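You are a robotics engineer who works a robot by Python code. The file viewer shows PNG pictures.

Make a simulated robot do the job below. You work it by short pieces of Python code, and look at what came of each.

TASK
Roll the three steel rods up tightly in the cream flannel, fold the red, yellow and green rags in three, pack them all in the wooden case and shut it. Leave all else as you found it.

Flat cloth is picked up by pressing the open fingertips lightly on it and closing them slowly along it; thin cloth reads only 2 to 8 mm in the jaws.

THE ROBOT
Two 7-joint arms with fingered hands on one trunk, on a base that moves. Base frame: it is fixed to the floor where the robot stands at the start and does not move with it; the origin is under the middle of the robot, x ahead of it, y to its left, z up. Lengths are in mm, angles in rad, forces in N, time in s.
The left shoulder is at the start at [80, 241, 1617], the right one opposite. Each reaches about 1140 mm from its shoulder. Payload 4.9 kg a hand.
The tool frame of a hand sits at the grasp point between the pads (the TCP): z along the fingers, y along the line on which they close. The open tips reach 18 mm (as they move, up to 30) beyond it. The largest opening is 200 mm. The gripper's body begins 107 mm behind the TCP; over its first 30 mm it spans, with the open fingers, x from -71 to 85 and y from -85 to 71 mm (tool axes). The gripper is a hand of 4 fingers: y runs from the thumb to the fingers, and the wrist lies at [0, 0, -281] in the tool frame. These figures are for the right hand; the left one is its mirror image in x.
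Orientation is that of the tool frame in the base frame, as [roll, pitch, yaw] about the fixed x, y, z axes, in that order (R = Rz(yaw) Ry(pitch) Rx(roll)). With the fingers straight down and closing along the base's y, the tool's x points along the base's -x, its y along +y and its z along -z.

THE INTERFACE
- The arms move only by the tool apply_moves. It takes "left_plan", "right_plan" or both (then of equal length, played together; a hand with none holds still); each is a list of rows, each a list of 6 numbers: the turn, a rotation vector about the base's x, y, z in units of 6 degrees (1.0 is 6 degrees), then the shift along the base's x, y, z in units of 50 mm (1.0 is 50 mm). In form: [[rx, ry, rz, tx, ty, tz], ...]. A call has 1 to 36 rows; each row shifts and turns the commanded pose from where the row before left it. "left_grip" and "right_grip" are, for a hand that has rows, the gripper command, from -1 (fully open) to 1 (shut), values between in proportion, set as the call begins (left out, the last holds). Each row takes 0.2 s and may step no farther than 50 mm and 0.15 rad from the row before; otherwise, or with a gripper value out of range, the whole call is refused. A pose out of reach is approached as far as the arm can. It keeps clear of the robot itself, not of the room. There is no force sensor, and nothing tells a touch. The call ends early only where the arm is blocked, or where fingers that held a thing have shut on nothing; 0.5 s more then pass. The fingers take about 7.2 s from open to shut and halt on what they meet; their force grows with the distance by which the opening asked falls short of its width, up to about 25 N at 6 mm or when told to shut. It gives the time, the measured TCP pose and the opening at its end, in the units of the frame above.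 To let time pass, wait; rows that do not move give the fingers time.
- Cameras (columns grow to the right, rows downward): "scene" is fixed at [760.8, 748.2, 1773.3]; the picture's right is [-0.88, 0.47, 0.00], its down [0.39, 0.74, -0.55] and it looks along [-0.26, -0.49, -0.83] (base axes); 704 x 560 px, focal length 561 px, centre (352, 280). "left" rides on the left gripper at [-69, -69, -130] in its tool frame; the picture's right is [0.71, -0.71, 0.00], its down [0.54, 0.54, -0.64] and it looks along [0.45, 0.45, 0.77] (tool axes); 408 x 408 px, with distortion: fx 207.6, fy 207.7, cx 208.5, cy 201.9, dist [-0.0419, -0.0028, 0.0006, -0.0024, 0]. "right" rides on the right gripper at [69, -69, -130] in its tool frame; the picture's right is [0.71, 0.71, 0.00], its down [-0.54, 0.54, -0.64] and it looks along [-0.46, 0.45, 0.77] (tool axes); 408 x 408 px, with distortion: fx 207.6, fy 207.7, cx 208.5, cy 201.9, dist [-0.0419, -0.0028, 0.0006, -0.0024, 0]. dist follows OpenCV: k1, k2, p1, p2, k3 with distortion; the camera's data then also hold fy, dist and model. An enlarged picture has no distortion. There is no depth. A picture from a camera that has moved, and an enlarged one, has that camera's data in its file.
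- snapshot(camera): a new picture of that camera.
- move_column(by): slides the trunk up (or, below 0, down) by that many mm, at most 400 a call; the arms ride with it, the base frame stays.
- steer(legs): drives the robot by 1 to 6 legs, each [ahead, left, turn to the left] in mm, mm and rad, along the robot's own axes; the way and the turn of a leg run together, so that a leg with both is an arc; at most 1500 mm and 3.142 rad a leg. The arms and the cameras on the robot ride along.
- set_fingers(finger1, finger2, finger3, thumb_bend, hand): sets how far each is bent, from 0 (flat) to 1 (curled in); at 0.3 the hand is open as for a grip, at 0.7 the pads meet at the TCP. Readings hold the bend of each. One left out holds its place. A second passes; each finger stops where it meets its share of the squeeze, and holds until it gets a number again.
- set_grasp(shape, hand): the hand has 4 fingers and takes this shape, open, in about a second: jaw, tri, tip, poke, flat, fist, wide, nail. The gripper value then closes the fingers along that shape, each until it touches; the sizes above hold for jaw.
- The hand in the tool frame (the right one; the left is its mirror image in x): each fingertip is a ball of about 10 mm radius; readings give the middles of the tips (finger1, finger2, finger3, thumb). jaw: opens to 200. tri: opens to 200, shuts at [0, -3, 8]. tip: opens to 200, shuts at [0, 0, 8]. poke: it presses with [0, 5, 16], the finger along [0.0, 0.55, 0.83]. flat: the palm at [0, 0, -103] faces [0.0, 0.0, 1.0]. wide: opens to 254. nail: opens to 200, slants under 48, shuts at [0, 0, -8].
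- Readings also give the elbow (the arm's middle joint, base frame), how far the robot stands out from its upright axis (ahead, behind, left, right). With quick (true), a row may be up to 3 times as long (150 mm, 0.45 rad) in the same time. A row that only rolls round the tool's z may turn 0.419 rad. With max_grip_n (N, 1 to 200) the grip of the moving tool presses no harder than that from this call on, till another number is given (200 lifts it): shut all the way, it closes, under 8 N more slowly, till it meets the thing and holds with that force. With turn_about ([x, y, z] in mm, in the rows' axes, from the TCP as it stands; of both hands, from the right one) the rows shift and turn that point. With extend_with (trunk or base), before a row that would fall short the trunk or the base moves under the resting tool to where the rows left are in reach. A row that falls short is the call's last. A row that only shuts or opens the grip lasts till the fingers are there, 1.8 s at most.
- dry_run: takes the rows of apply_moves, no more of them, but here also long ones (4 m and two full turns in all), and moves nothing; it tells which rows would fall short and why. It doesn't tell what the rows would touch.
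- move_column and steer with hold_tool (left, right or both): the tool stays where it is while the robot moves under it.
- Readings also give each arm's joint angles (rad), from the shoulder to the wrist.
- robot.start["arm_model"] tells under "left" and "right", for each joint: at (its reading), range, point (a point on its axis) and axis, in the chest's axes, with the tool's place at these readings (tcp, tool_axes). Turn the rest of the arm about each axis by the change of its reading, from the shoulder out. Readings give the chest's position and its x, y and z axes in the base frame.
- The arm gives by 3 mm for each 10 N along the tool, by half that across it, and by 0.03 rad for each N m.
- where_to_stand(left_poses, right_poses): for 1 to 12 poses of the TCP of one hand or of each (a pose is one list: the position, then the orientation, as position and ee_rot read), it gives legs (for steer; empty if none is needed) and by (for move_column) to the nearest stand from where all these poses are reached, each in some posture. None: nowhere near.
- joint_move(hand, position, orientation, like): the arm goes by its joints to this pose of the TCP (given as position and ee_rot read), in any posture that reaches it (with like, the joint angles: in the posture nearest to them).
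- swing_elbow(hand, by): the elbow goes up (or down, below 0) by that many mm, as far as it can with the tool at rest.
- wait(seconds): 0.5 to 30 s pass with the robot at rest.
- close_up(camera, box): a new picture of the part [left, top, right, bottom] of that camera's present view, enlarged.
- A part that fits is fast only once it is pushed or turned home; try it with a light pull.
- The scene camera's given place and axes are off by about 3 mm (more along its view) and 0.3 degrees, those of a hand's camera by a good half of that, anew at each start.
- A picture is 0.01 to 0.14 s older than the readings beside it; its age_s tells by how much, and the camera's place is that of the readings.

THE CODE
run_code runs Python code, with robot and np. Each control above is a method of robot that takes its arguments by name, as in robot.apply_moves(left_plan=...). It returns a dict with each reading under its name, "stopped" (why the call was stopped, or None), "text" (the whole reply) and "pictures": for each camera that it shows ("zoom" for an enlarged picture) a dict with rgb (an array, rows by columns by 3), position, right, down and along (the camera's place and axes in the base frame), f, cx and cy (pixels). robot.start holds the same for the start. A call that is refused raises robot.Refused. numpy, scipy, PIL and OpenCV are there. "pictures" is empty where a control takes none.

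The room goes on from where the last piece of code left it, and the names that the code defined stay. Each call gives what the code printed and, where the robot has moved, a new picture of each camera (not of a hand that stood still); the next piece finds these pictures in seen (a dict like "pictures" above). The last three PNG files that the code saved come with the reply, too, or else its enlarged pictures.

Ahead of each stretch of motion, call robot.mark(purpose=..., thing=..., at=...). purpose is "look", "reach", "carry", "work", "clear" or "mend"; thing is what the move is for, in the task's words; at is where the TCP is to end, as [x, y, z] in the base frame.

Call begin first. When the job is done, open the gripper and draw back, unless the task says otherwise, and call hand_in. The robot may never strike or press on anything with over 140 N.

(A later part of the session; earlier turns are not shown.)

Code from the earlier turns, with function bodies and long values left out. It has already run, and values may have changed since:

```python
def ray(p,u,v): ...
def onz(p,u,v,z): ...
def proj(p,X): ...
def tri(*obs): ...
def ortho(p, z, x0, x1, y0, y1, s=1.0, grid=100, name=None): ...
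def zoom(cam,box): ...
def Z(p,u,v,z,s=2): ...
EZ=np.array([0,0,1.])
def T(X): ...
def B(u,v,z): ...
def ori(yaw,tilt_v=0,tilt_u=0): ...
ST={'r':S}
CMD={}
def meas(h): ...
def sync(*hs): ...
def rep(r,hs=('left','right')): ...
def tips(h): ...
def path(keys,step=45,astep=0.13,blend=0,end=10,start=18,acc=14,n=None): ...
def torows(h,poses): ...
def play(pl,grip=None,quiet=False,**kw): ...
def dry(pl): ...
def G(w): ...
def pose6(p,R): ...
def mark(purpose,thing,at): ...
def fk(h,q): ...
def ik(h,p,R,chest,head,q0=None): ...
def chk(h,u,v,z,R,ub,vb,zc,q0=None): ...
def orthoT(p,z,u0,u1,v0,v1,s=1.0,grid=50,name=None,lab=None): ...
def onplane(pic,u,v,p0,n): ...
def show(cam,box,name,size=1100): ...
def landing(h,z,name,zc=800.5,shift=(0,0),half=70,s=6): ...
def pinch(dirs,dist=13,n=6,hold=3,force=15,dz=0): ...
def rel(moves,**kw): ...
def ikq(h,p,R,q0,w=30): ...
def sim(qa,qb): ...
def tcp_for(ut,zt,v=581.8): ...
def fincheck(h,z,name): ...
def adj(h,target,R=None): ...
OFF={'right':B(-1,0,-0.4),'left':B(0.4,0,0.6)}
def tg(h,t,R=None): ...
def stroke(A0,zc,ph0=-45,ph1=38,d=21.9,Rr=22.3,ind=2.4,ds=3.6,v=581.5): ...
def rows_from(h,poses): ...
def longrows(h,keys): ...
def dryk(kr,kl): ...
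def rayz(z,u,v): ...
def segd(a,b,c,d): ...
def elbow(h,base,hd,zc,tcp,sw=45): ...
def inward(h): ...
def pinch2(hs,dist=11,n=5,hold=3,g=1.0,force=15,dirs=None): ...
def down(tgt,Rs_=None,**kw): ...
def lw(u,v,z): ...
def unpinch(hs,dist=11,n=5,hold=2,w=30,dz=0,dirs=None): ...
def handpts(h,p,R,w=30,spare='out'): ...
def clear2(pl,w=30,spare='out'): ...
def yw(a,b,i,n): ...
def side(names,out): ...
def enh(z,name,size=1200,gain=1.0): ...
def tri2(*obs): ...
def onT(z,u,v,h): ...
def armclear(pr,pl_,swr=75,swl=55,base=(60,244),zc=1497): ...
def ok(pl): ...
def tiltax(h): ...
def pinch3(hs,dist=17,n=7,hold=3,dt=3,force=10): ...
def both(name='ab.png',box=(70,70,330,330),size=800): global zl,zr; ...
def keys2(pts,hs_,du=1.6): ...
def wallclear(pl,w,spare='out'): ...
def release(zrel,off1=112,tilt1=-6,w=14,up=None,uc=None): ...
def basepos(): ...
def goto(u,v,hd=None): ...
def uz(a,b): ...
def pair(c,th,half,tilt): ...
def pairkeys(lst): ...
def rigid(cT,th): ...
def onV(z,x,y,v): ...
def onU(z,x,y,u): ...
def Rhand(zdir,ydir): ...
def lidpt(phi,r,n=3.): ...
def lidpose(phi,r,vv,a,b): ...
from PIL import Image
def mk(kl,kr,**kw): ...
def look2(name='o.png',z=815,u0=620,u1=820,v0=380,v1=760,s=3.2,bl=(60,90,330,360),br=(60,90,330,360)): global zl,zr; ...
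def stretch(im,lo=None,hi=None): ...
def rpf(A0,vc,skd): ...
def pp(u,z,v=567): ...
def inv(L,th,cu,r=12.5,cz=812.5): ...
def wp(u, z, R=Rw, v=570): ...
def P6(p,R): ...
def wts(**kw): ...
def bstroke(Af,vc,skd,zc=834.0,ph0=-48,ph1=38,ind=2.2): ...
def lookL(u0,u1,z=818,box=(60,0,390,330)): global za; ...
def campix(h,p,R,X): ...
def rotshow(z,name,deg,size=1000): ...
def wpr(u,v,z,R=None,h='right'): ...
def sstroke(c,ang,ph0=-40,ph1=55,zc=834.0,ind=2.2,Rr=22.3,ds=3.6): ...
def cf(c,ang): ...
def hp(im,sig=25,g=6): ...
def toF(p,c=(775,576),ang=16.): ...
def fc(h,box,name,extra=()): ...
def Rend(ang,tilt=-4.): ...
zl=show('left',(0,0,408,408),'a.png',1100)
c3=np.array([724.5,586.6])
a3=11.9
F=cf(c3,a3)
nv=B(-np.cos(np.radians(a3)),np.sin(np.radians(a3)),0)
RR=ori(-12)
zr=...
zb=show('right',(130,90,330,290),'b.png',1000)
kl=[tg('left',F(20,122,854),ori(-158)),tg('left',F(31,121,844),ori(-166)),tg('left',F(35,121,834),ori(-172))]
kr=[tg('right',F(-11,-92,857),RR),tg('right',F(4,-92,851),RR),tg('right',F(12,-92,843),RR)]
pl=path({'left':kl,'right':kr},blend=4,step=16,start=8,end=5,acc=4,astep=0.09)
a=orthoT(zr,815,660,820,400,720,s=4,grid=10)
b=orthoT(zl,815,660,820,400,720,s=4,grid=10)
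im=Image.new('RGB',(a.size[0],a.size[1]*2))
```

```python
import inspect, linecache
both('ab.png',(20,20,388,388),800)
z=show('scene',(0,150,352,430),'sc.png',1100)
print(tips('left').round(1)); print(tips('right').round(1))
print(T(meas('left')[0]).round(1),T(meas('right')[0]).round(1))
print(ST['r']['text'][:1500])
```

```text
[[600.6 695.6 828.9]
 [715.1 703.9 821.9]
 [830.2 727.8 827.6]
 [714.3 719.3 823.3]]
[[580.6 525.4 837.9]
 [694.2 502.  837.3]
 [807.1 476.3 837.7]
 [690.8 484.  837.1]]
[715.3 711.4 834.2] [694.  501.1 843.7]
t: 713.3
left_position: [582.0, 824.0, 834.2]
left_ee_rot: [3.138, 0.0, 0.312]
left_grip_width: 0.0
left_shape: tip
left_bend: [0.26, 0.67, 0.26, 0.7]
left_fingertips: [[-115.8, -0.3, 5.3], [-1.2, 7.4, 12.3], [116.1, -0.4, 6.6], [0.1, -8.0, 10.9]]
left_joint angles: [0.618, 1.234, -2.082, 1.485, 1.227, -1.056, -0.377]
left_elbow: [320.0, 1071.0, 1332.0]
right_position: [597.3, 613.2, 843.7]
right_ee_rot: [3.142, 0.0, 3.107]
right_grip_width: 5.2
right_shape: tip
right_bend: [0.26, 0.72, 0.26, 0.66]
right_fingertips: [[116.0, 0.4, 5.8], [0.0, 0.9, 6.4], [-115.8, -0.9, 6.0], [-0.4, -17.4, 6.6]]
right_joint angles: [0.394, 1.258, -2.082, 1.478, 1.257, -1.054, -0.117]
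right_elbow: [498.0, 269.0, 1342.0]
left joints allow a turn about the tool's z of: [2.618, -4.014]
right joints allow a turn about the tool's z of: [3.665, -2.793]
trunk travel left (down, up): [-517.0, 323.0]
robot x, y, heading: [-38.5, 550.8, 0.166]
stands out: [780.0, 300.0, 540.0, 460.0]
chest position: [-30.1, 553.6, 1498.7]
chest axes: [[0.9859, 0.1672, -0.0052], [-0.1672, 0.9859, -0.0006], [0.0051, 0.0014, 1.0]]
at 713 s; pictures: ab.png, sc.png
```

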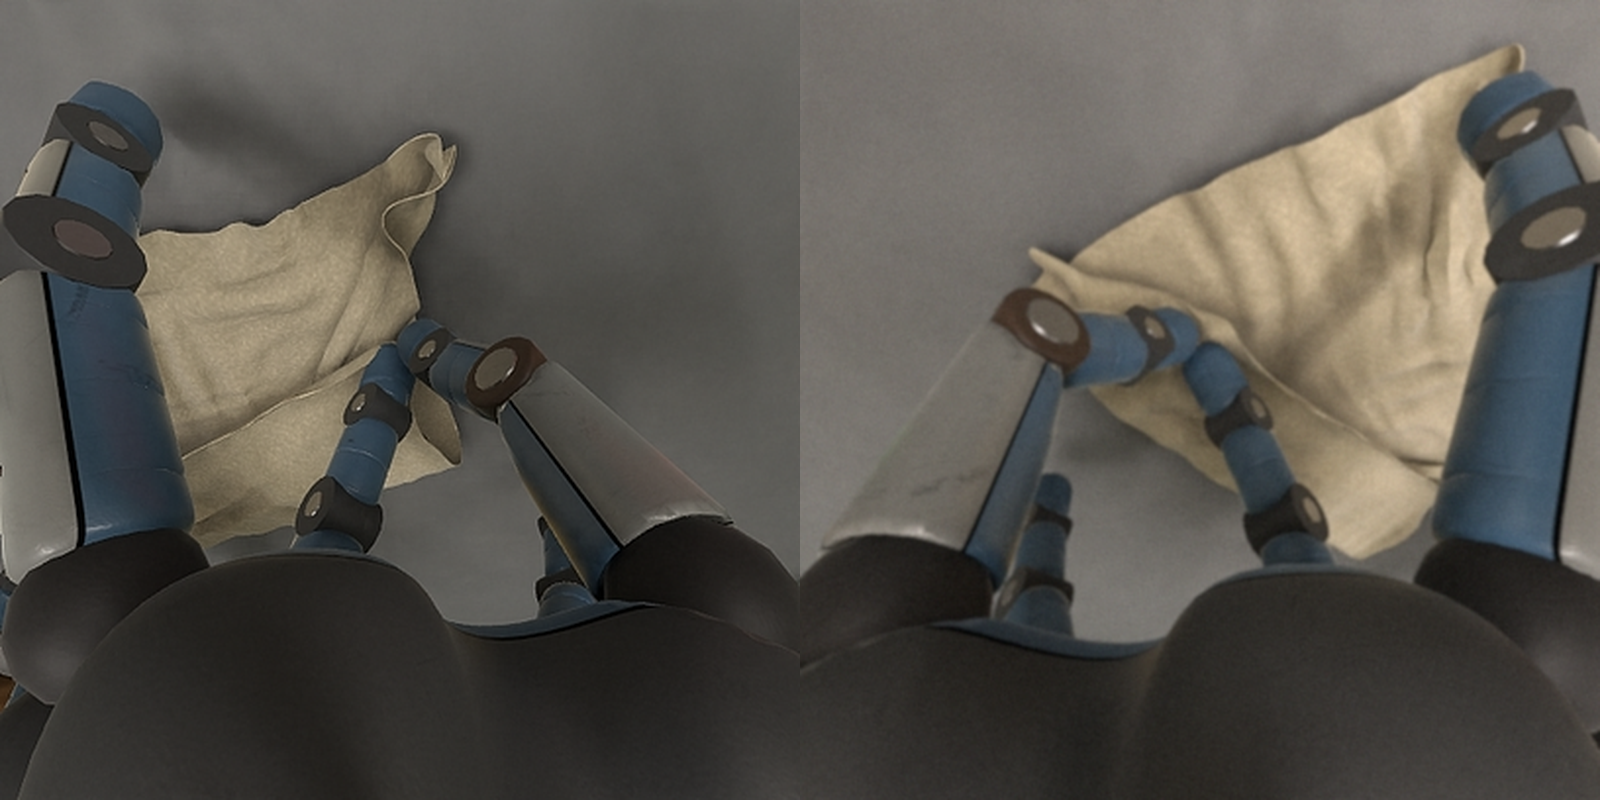

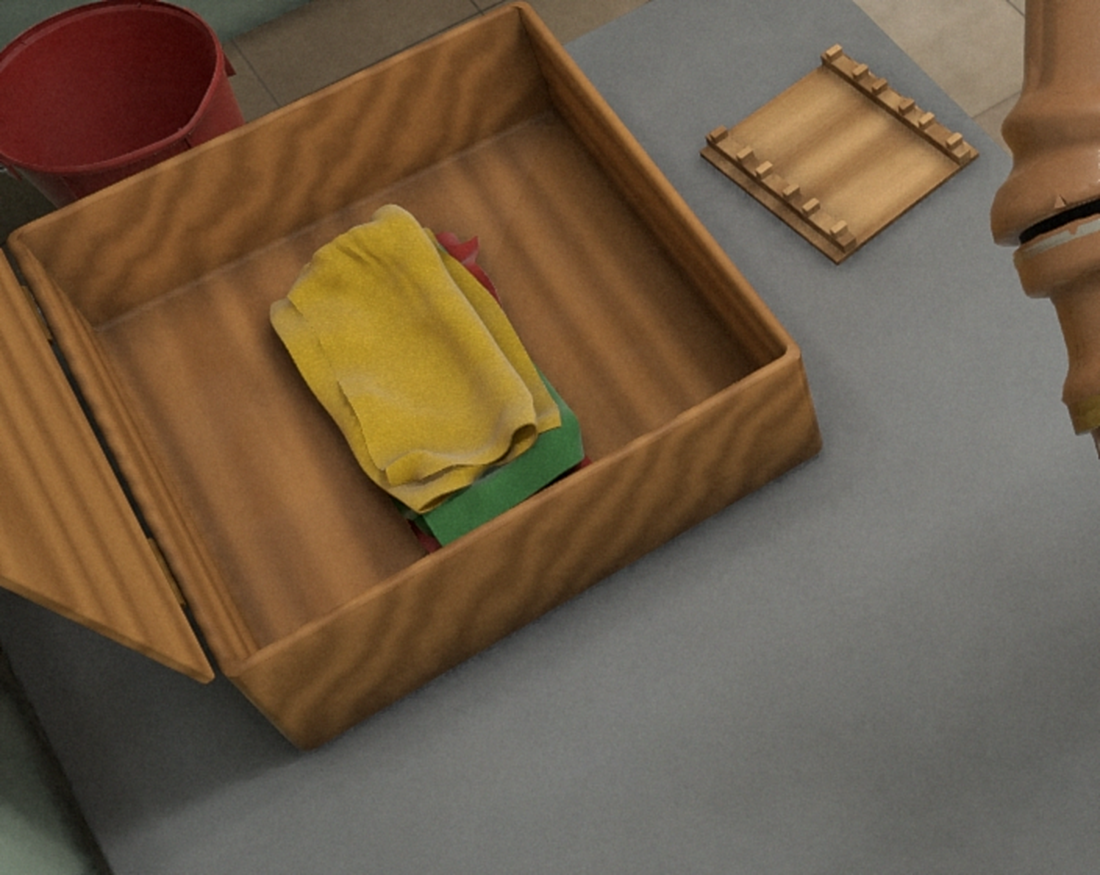

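```python
ks=sorted([k for k in linecache.cache if k.startswith('code')],key=lambda s:int(s[4:]) if s[4:].isdigit() else -1)
print(ks[-3:])
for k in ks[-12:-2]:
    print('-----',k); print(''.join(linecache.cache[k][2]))
z=show('scene',(330,330,704,560),'sc.png',1200)
```

```text
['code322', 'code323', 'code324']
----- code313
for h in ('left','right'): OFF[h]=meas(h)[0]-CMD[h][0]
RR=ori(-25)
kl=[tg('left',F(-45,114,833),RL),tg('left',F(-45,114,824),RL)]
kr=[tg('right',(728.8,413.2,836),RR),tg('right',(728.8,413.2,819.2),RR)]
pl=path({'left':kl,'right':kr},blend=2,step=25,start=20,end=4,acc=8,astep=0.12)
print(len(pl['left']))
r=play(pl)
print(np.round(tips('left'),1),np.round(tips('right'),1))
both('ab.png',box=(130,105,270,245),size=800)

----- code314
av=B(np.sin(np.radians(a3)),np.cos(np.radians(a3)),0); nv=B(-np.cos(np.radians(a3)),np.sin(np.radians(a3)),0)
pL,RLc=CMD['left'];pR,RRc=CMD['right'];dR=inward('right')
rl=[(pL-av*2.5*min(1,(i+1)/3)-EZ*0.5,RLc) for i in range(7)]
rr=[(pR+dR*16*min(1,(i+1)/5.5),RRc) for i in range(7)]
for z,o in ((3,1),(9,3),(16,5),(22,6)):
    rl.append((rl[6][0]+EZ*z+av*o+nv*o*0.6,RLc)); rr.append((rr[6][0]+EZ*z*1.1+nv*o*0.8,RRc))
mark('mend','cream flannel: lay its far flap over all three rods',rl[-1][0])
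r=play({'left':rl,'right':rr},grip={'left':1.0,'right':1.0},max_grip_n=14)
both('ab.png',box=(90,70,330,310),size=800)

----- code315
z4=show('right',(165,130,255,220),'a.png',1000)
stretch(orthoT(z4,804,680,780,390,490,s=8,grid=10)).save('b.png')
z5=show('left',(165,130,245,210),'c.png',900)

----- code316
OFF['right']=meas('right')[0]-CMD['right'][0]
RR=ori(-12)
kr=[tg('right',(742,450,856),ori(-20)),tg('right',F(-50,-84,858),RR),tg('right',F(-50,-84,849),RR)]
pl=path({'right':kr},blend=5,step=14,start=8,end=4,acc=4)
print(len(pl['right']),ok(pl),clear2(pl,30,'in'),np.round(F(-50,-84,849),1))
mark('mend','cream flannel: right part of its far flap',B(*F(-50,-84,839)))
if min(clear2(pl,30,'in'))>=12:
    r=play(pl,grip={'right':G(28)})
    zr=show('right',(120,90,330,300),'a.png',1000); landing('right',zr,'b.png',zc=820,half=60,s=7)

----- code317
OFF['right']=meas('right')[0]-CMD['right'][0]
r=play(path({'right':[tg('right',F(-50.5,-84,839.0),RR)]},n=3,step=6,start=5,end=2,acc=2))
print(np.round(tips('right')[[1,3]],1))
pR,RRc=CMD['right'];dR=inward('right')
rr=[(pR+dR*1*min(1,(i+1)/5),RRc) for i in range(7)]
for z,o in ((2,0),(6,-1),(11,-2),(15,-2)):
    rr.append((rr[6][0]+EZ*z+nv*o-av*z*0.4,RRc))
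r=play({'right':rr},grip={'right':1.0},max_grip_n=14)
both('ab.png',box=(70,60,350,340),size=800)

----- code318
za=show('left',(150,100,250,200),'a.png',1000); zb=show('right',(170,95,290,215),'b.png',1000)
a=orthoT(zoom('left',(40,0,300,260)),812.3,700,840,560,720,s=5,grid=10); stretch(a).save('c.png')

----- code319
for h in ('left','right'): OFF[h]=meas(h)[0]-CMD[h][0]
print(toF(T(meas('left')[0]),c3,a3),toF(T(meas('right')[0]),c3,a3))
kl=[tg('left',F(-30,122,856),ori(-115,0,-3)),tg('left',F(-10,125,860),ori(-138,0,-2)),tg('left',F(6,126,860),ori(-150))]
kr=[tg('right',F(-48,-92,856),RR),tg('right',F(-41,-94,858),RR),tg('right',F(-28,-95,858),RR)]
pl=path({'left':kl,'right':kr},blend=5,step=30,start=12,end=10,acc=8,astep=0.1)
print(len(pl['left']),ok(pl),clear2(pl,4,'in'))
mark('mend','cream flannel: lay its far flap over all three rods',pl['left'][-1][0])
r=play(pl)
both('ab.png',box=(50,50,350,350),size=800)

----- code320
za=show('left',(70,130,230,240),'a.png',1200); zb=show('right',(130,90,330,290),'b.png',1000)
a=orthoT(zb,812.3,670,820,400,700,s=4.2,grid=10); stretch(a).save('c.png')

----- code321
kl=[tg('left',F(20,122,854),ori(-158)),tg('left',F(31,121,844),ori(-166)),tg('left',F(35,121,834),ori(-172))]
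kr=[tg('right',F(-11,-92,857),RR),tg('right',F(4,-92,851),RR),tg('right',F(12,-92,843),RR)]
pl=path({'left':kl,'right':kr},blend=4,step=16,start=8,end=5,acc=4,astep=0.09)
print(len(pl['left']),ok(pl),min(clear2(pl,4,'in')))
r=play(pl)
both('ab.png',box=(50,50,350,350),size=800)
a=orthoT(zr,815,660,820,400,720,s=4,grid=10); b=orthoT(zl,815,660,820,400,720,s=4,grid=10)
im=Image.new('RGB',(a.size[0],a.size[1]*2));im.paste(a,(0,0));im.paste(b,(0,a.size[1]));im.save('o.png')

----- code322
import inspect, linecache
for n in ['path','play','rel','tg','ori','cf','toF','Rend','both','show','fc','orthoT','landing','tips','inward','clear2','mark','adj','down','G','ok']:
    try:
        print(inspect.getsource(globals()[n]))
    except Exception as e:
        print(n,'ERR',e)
at 713 s; pictures: sc.png
```

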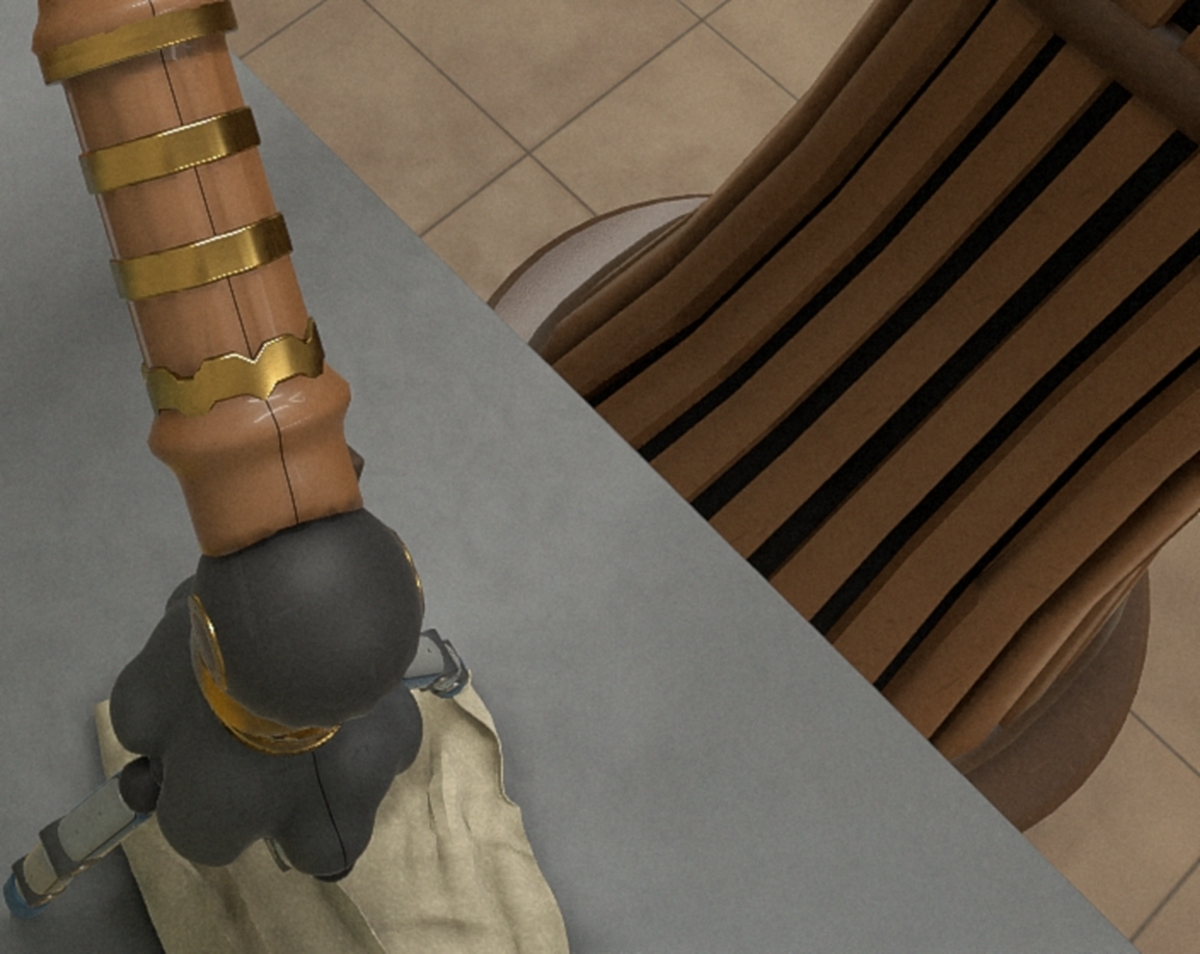

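```python
pL,RLc=CMD['left'];pR,RRc=CMD['right'];dL=inward('left');dR=inward('right')
rl=[(pL-dL*14*min(1,(i+1)/5)-EZ*2*min(1,(i+1)/3),RLc) for i in range(5)]
rr=[(pR-dR*11*min(1,(i+1)/5)-EZ*2*min(1,(i+1)/3)+nv*2*min(1,(i+1)/3),RRc) for i in range(5)]
for z,o in ((4,1),(14,5),(30,13),(44,22),(52,28)):
    rl.append((rl[4][0]+EZ*z*1.1+nv*o-dL*o*0.6,RLc)); rr.append((rr[4][0]+EZ*z+nv*o*1.3,RRc))
pl={'left':rl,'right':rr}
print(ok(pl),clear2(pl,36,'out'))
mark('clear','cream flannel: far flap laid over the rods',rl[-1][0])
r=play(pl,grip={'left':G(36),'right':G(36)})
both('ab.png',box=(40,30,370,360),size=800)
```

```text
True [70, 75, 80, 84, 89, 90, 92, 96, 101, 105]
left t=716.4 T [683.1 747.8 890.1] err [ 0.7  0.2 -1.1] rot err 0.1 w 34.9 tip bend [0.0, 0.63, 0.0, 0.63] q [0.745, 1.332, -2.096, 1.702, 1.225, -1.1, -0.321]
right t=716.4 T [653.6 496.8 892.9] err [-0.5  2.1 -0.9] rot err 0.2 w 35.9 tip bend [0.0, 0.63, 0.0, 0.63] q [0.461, 1.328, -2.082, 1.691, 1.23, -1.112, 0.007]
at 716 s; pictures: scene, right, left, ab.png
```

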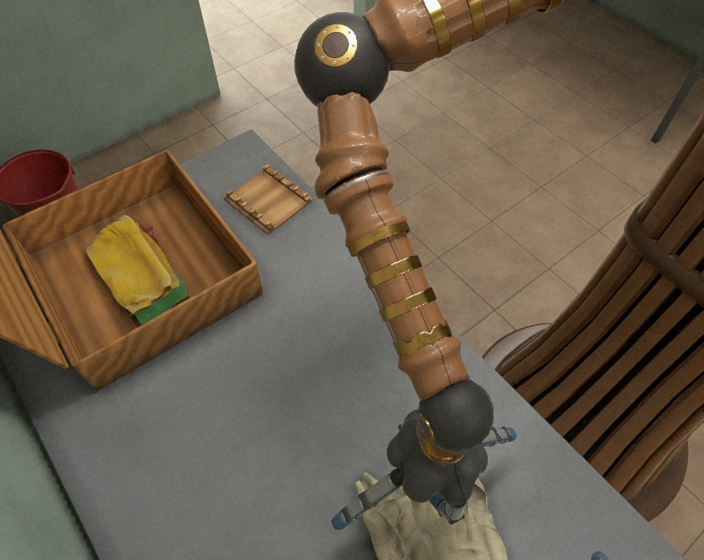

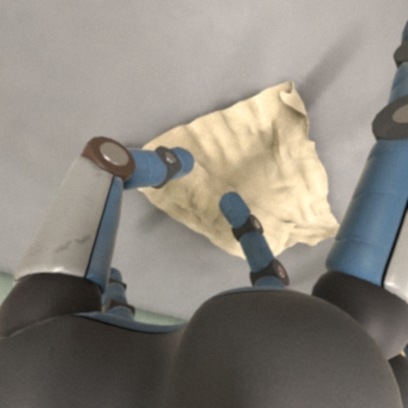

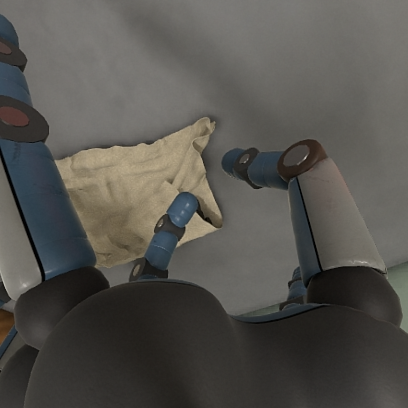

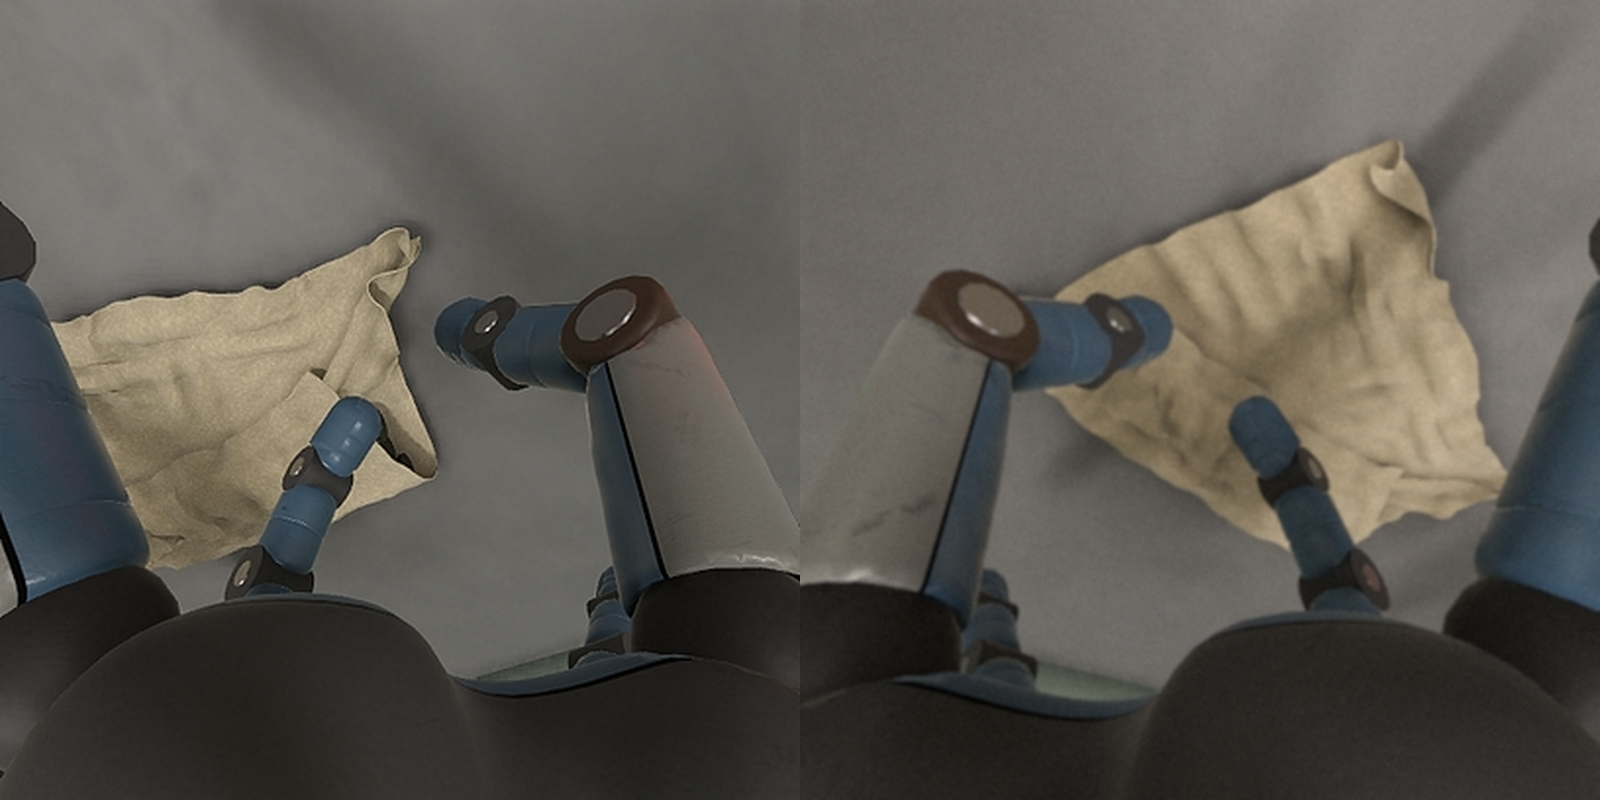

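```python
za=show('left',(50,100,240,290),'a.png',1100); zb=show('right',(130,70,350,290),'b.png',1100)
a=orthoT(za,803,520,840,400,820,s=2.4,grid=20); b=orthoT(zb,803,520,840,400,820,s=2.4,grid=20)
im=Image.new('RGB',(a.size[0],a.size[1]*2));im.paste(stretch(a),(0,0));im.paste(stretch(b),(0,a.size[1]));im.save('o.png')
```

```text
at 716 s; pictures: a.png, b.png, o.png
```

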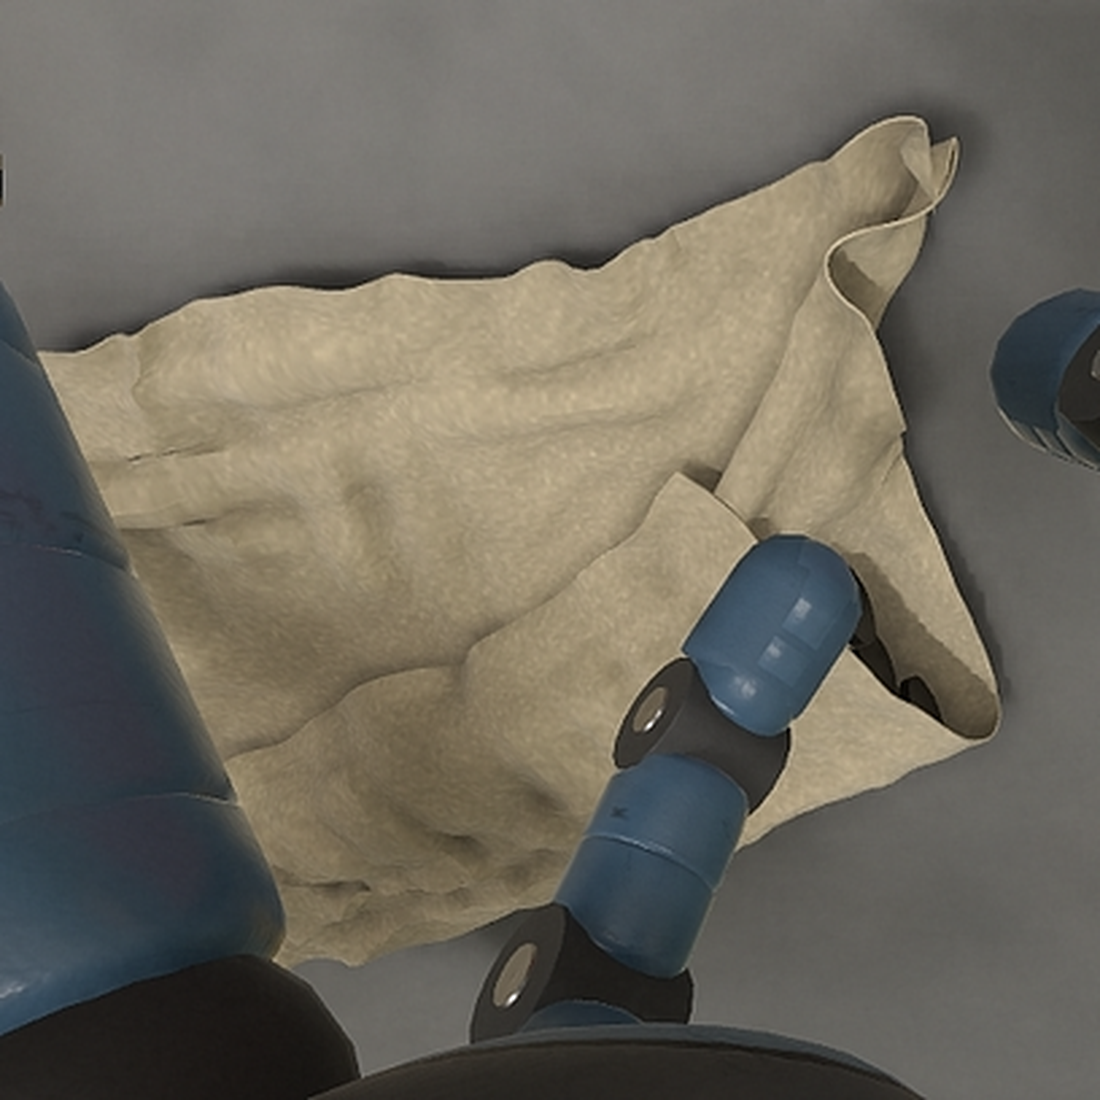

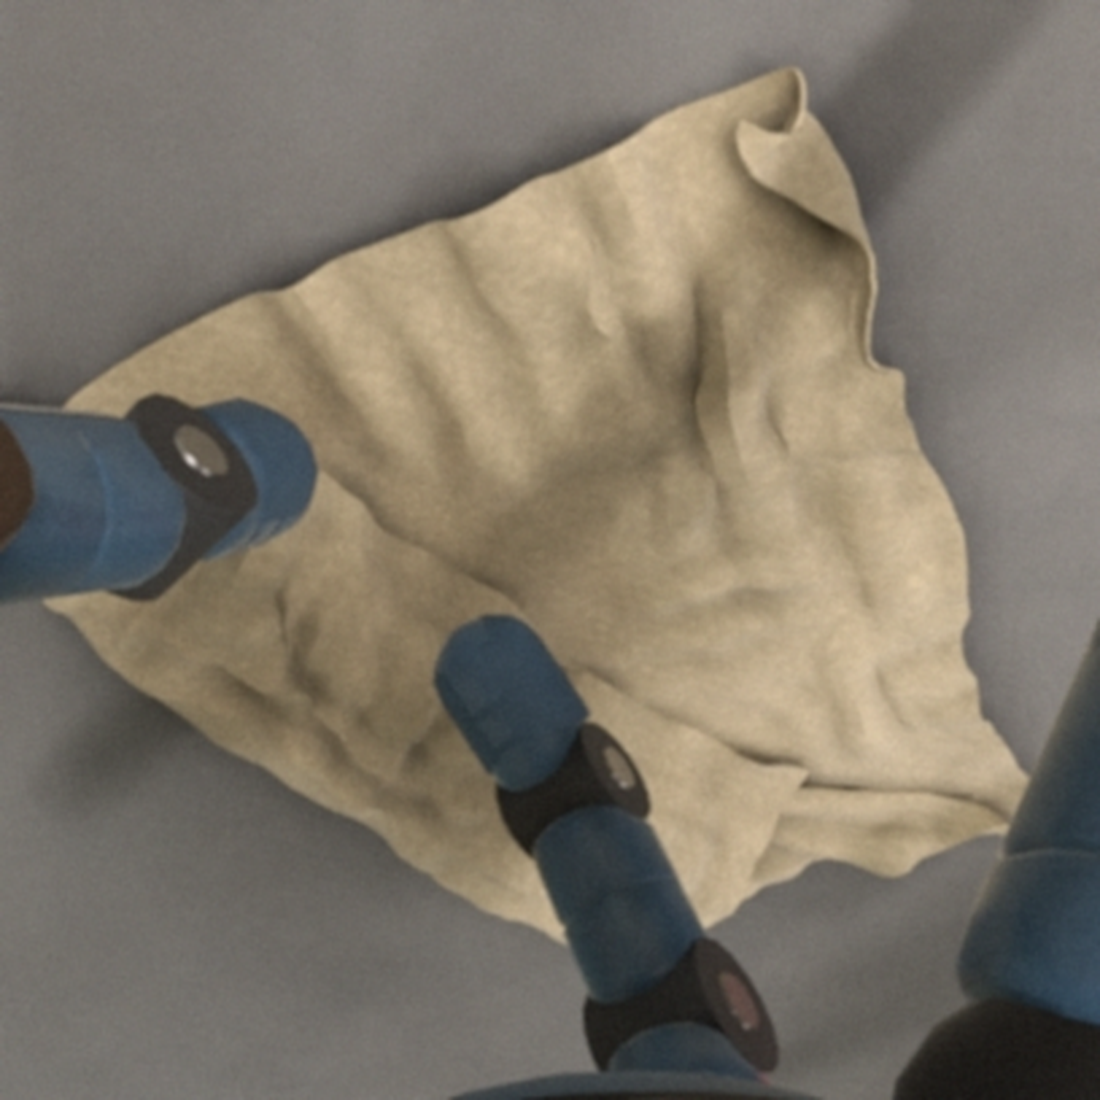

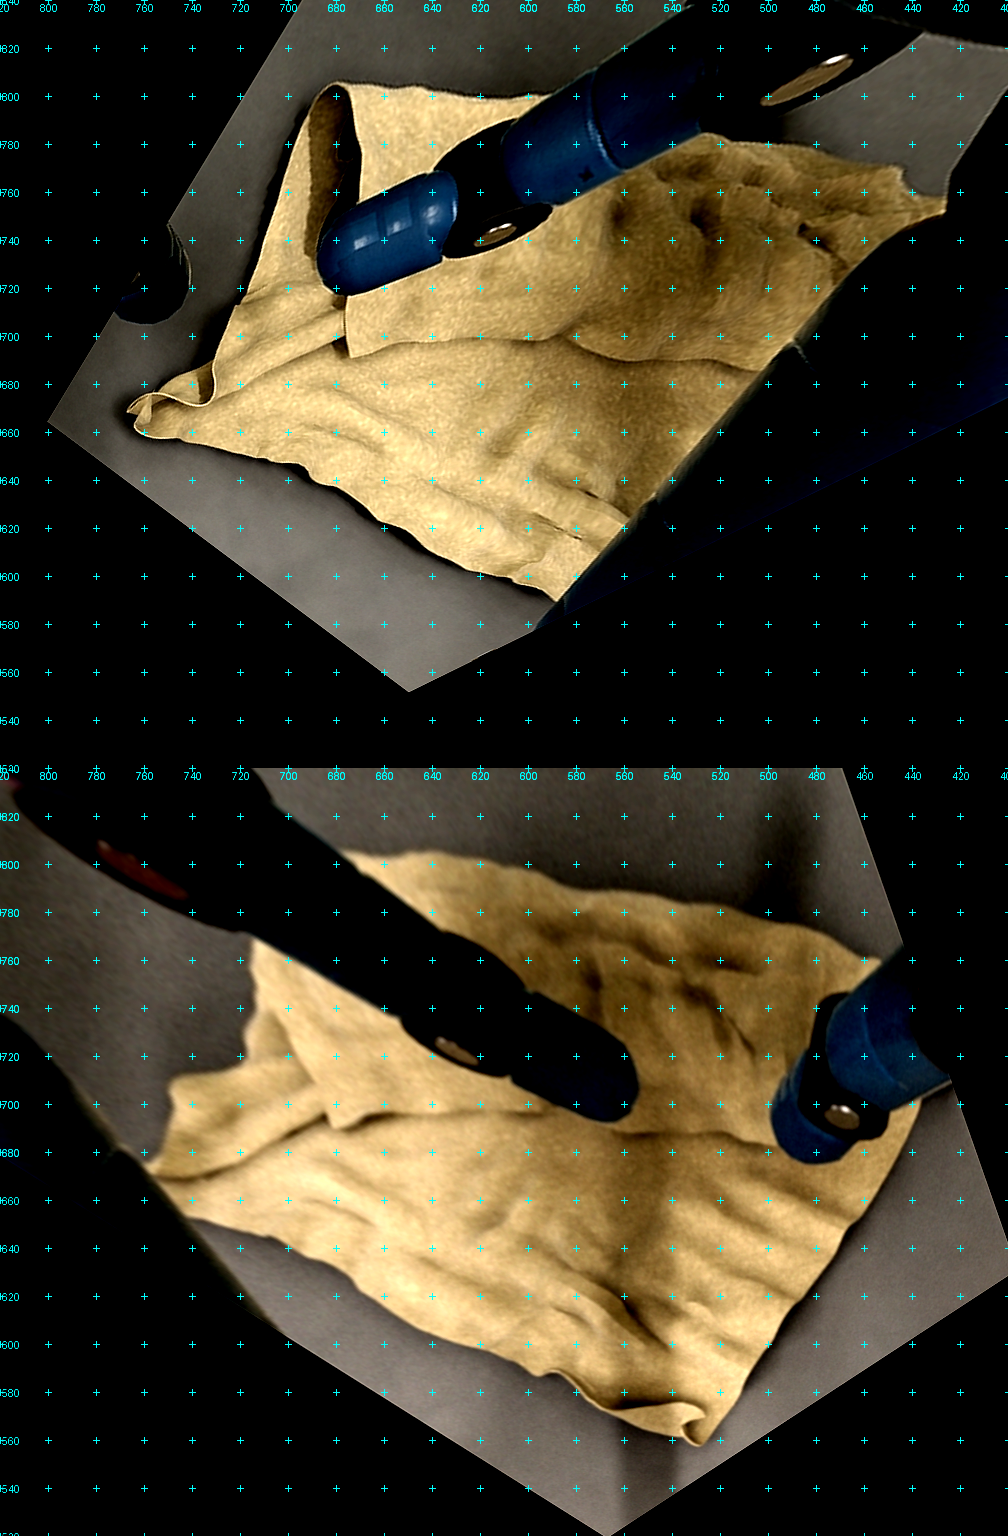

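```python
print(ST['r']['left_fingertips'],ST['r']['right_fingertips'])
for h in ('left','right'): OFF[h]=meas(h)[0]-CMD[h][0]
RL=ori(-192); RR=ori(-14)
kl=[tg('left',(668,754,880),ori(-186)),tg('left',(664,754,856),RL)]
kr=[tg('right',(590,524,884),RR),tg('right',(574,532,856),RR)]
pl=path({'left':kl,'right':kr},blend=6,step=30,start=14,end=6,acc=9,astep=0.1)
print(len(pl['left']),ok(pl),clear2(pl,44,'out'))
mark('reach','cream flannel: corners of its near flap',B(572,532,819))
if min(clear2(pl,44,'out'))>=12:
    r=play(pl,grip={'left':G(44),'right':G(44)})
    both('ab.png',box=(110,70,290,250),size=800)
```

```text
[[-146.0, 0.1, -13.3], [-0.4, 28.2, 8.0], [145.2, -0.2, -13.0], [0.2, -28.1, 7.9]] [[145.3, -0.6, -13.1], [0.6, 28.3, 8.0], [-146.6, -0.4, -13.7], [-0.6, -28.2, 7.7]]
6 True [97, 93, 90, 88, 87, 86]
left t=718.2 T [664.  754.  855.5] err [ 0.7  0.2 -1.6] rot err 0.1 w 42.6 tip bend [0.0, 0.61, 0.0, 0.61] q [0.735, 1.325, -2.18, 1.689, 1.197, -1.021, -0.637]
right t=718.2 T [573.6 532.5 855.9] err [-0.8  2.6 -1. ] rot err 0.3 w 43.5 tip bend [0.0, 0.61, 0.0, 0.61] q [0.419, 1.244, -2.142, 1.782, 1.082, -1.126, 0.237]
at 718 s; pictures: scene, right, left, ab.png
```

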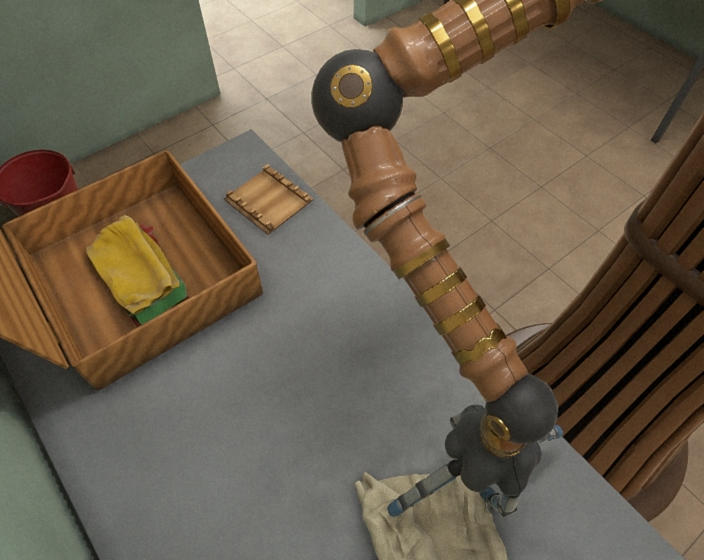

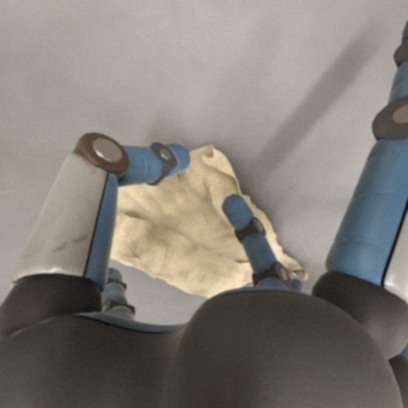

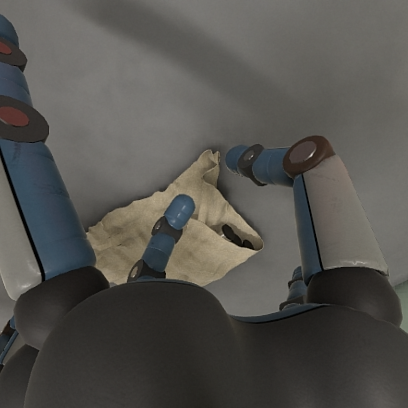

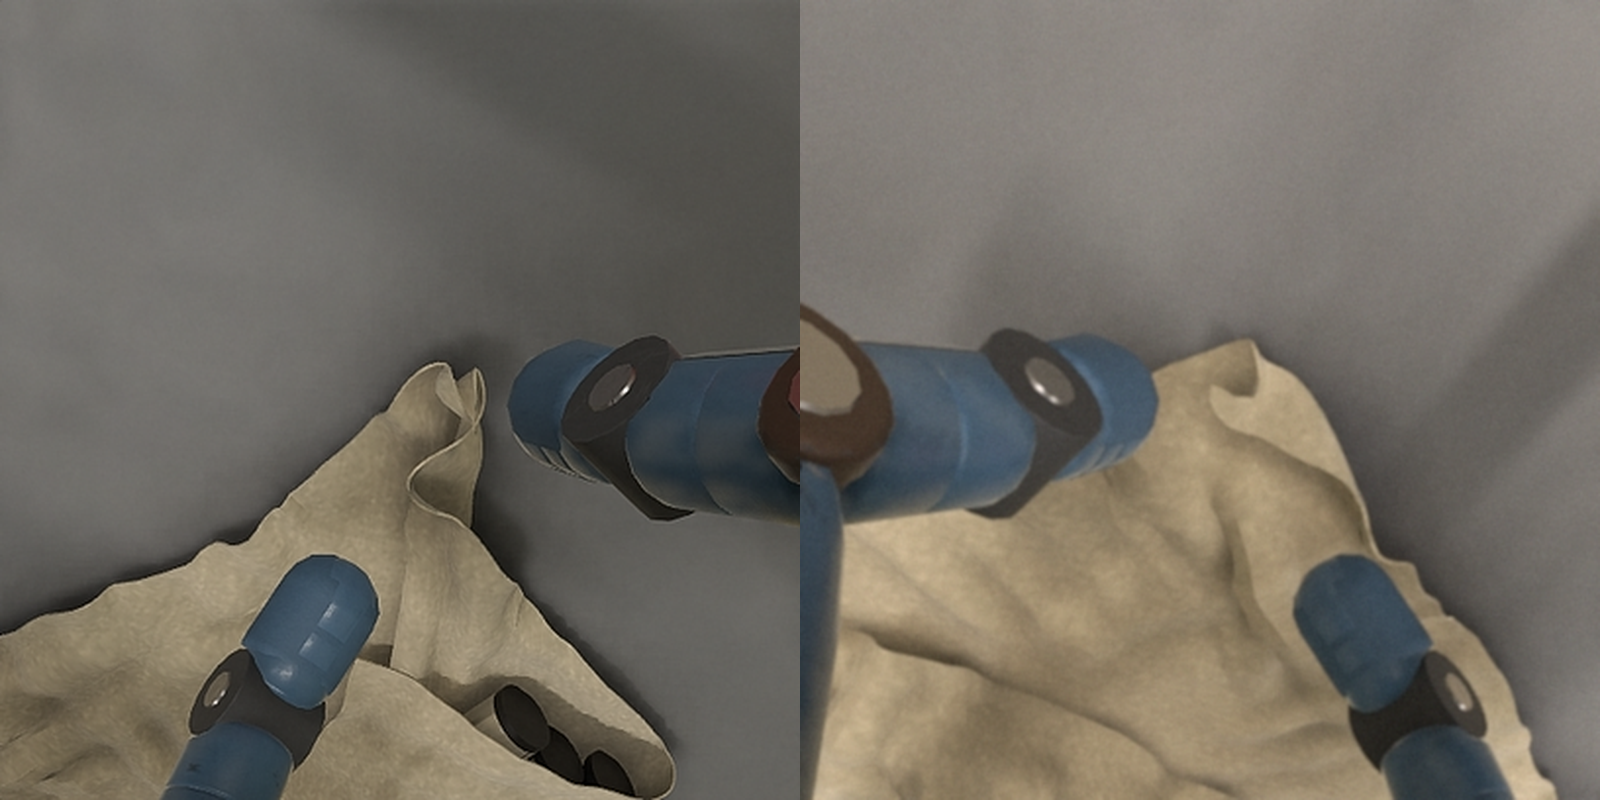

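```python
zc_=show('left',(180,135,250,205),'a.png',1000); zd=show('right',(175,130,255,210),'b.png',1000); ze=show('left',(205,205,275,265),'c.png',1000)
```

```text
at 718 s; pictures: a.png, b.png, c.png
```

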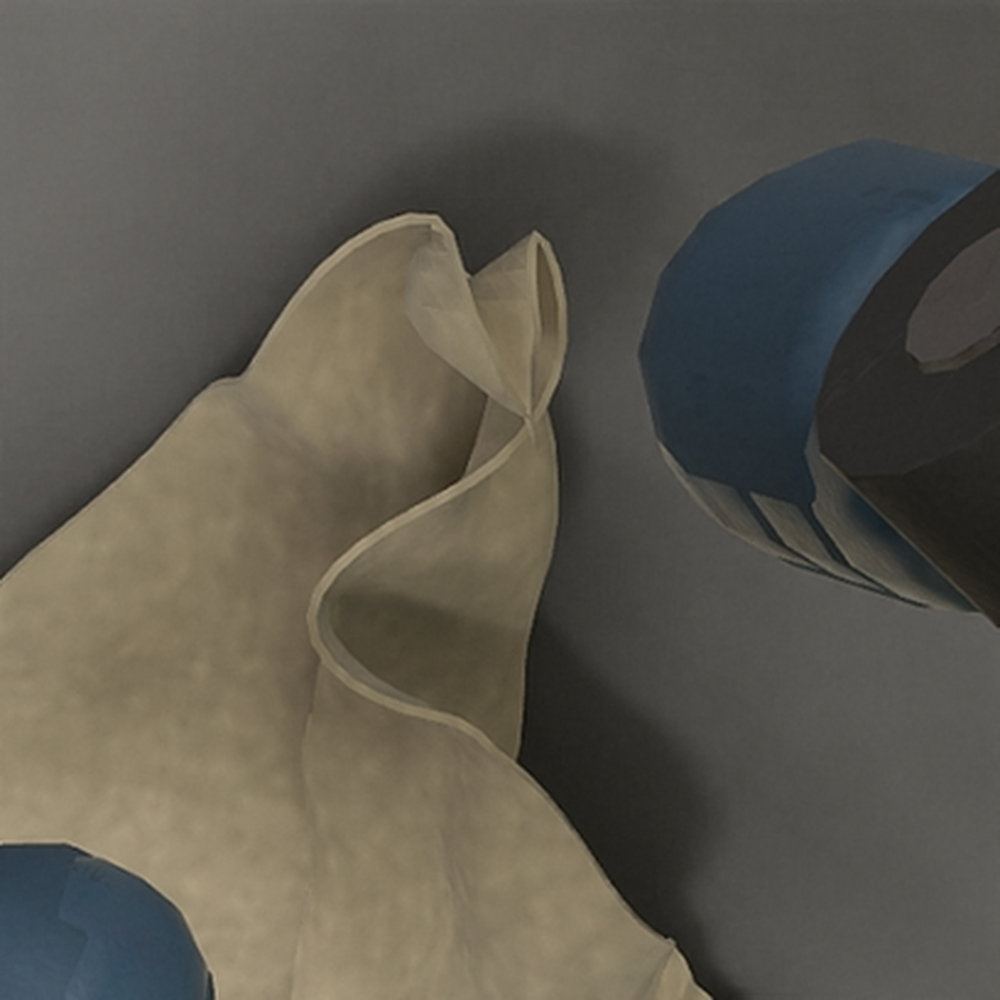

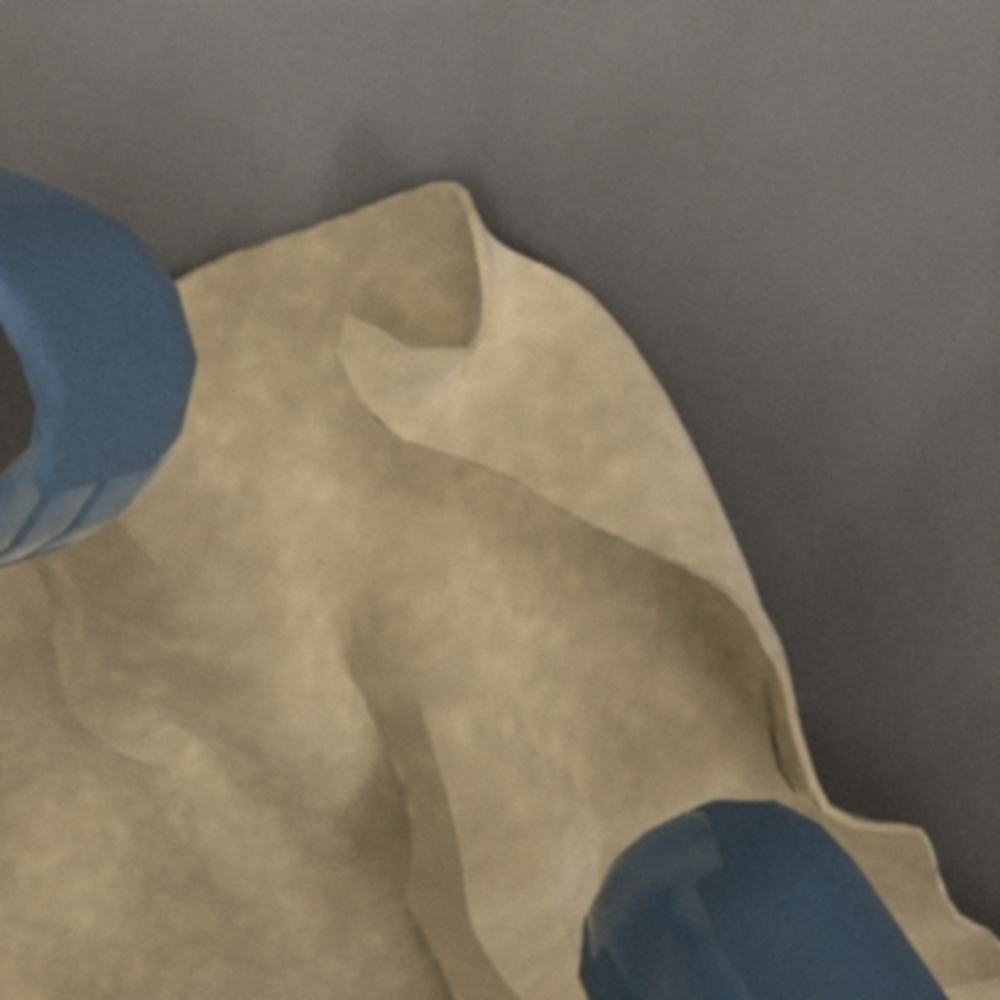

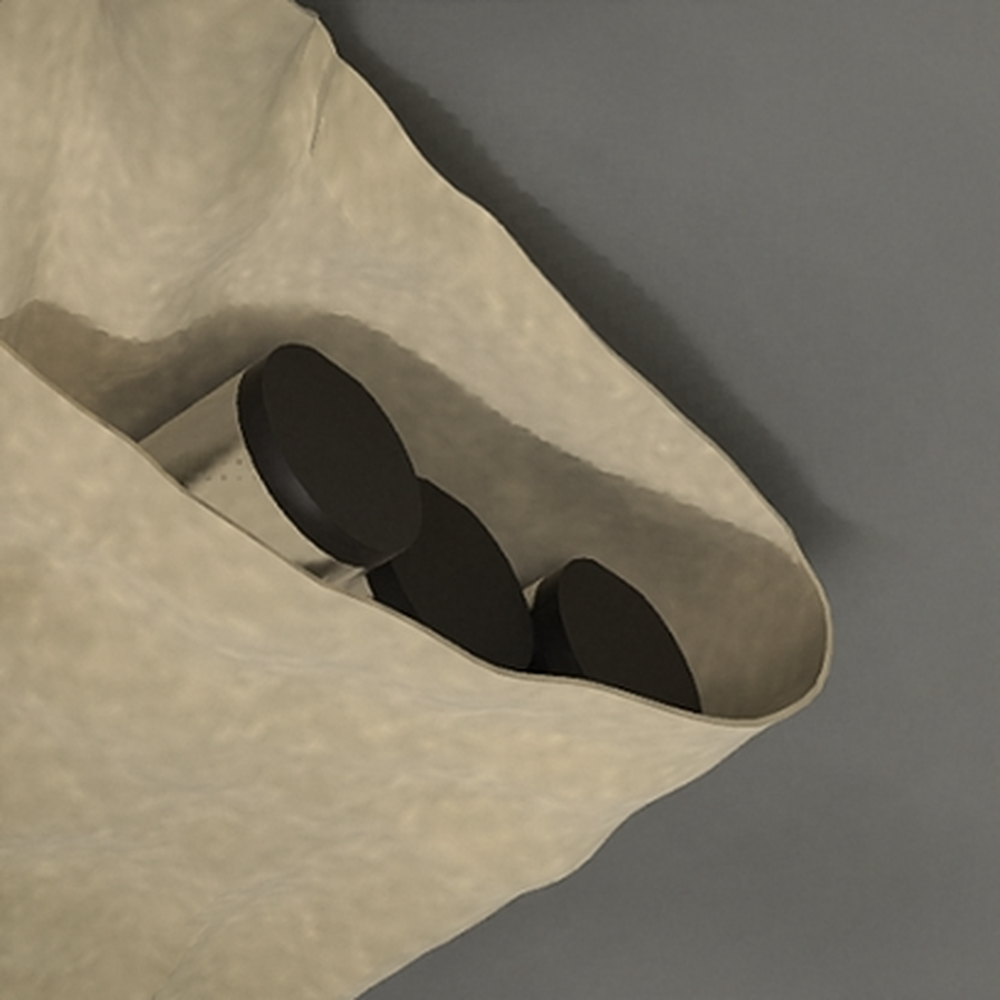

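```python
for nm,p in (('r3',(341,455)),('r2',(457,578)),('r1',(628,655))):
    q=onT(ze,*p,812.5); print(nm,q.round(1),toF(q,c3,a3))
# left corner features in both pictures
for nm,p1,p2 in (('tipR',(957,139),(537,232)),('loopTop',(915,118),(430,215)),('junction',(938,200),(531,415)),('edge kink',(828,160),(240,378)),('bump',(828,262),(315,615)),('kink2',(902,432),(672,942)),('under',(878,330),(518,760))):
    q,e=tri2((za,*p1),(zc_,*p2)); print(nm,q,e,toF(q,c3,a3))
for nm,p1,p2 in (('fold',(795,69),(450,183)),('corner',(740,122),(345,316)),('kink',(878,368),(828,808)),('c2',(795,130),(470,345))):
    q,e=tri2((zb,*p1),(zd,*p2)); print(nm,q,e,toF(q,c3,a3))
landing('left',zoom('left',(130,100,290,260)),'a.png',zc=808,half=60,s=7)
landing('right',zoom('right',(130,100,290,260)),'b.png',zc=803,half=60,s=7)
```

```text
r3 [738.7 686.5 812.5] [  6.7 100.6]
r2 [757.6 678.8 812.5] [-13.4  97. ]
r1 [778.  678.7 812.5] [-33.4 101.1]
tipR [664.8 769.3 814.3] [0.6, 0.6] [ 96.1 166.5]
loopTop [659.3 764.7 809.4] [0.1, 0.1] [100.5 160.8]
junction [668.9 762.1 822.6] [0.5, 0.5] [ 90.6 160.3]
edge kink [655.6 747.4 808.6] [0.4, 0.4] [100.6 143.1]
bump [669.  736.3 812.6] [0.8, 0.8] [ 85.2 135. ]
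kink2 [710.4 722.4 807. ] [0.4, 0.4] [ 41.8 130. ]
under [684.6 737.  818.2] [0.2, 0.2] [ 70.1 138.9]
fold [557.8 525.5 808.7] [0.5, 0.5] [150.5 -94.2]
corner [570.  523.3 810.6] [0.0, 0.0] [138.1 -93.8]
kink [587.8 582.7 812.9] [1.1, 1.1] [133. -32.]
c2 [565.3 531.4 814.8] [0.0, 0.0] [144.4 -86.8]
at 718 s; pictures: a.png, b.png
```

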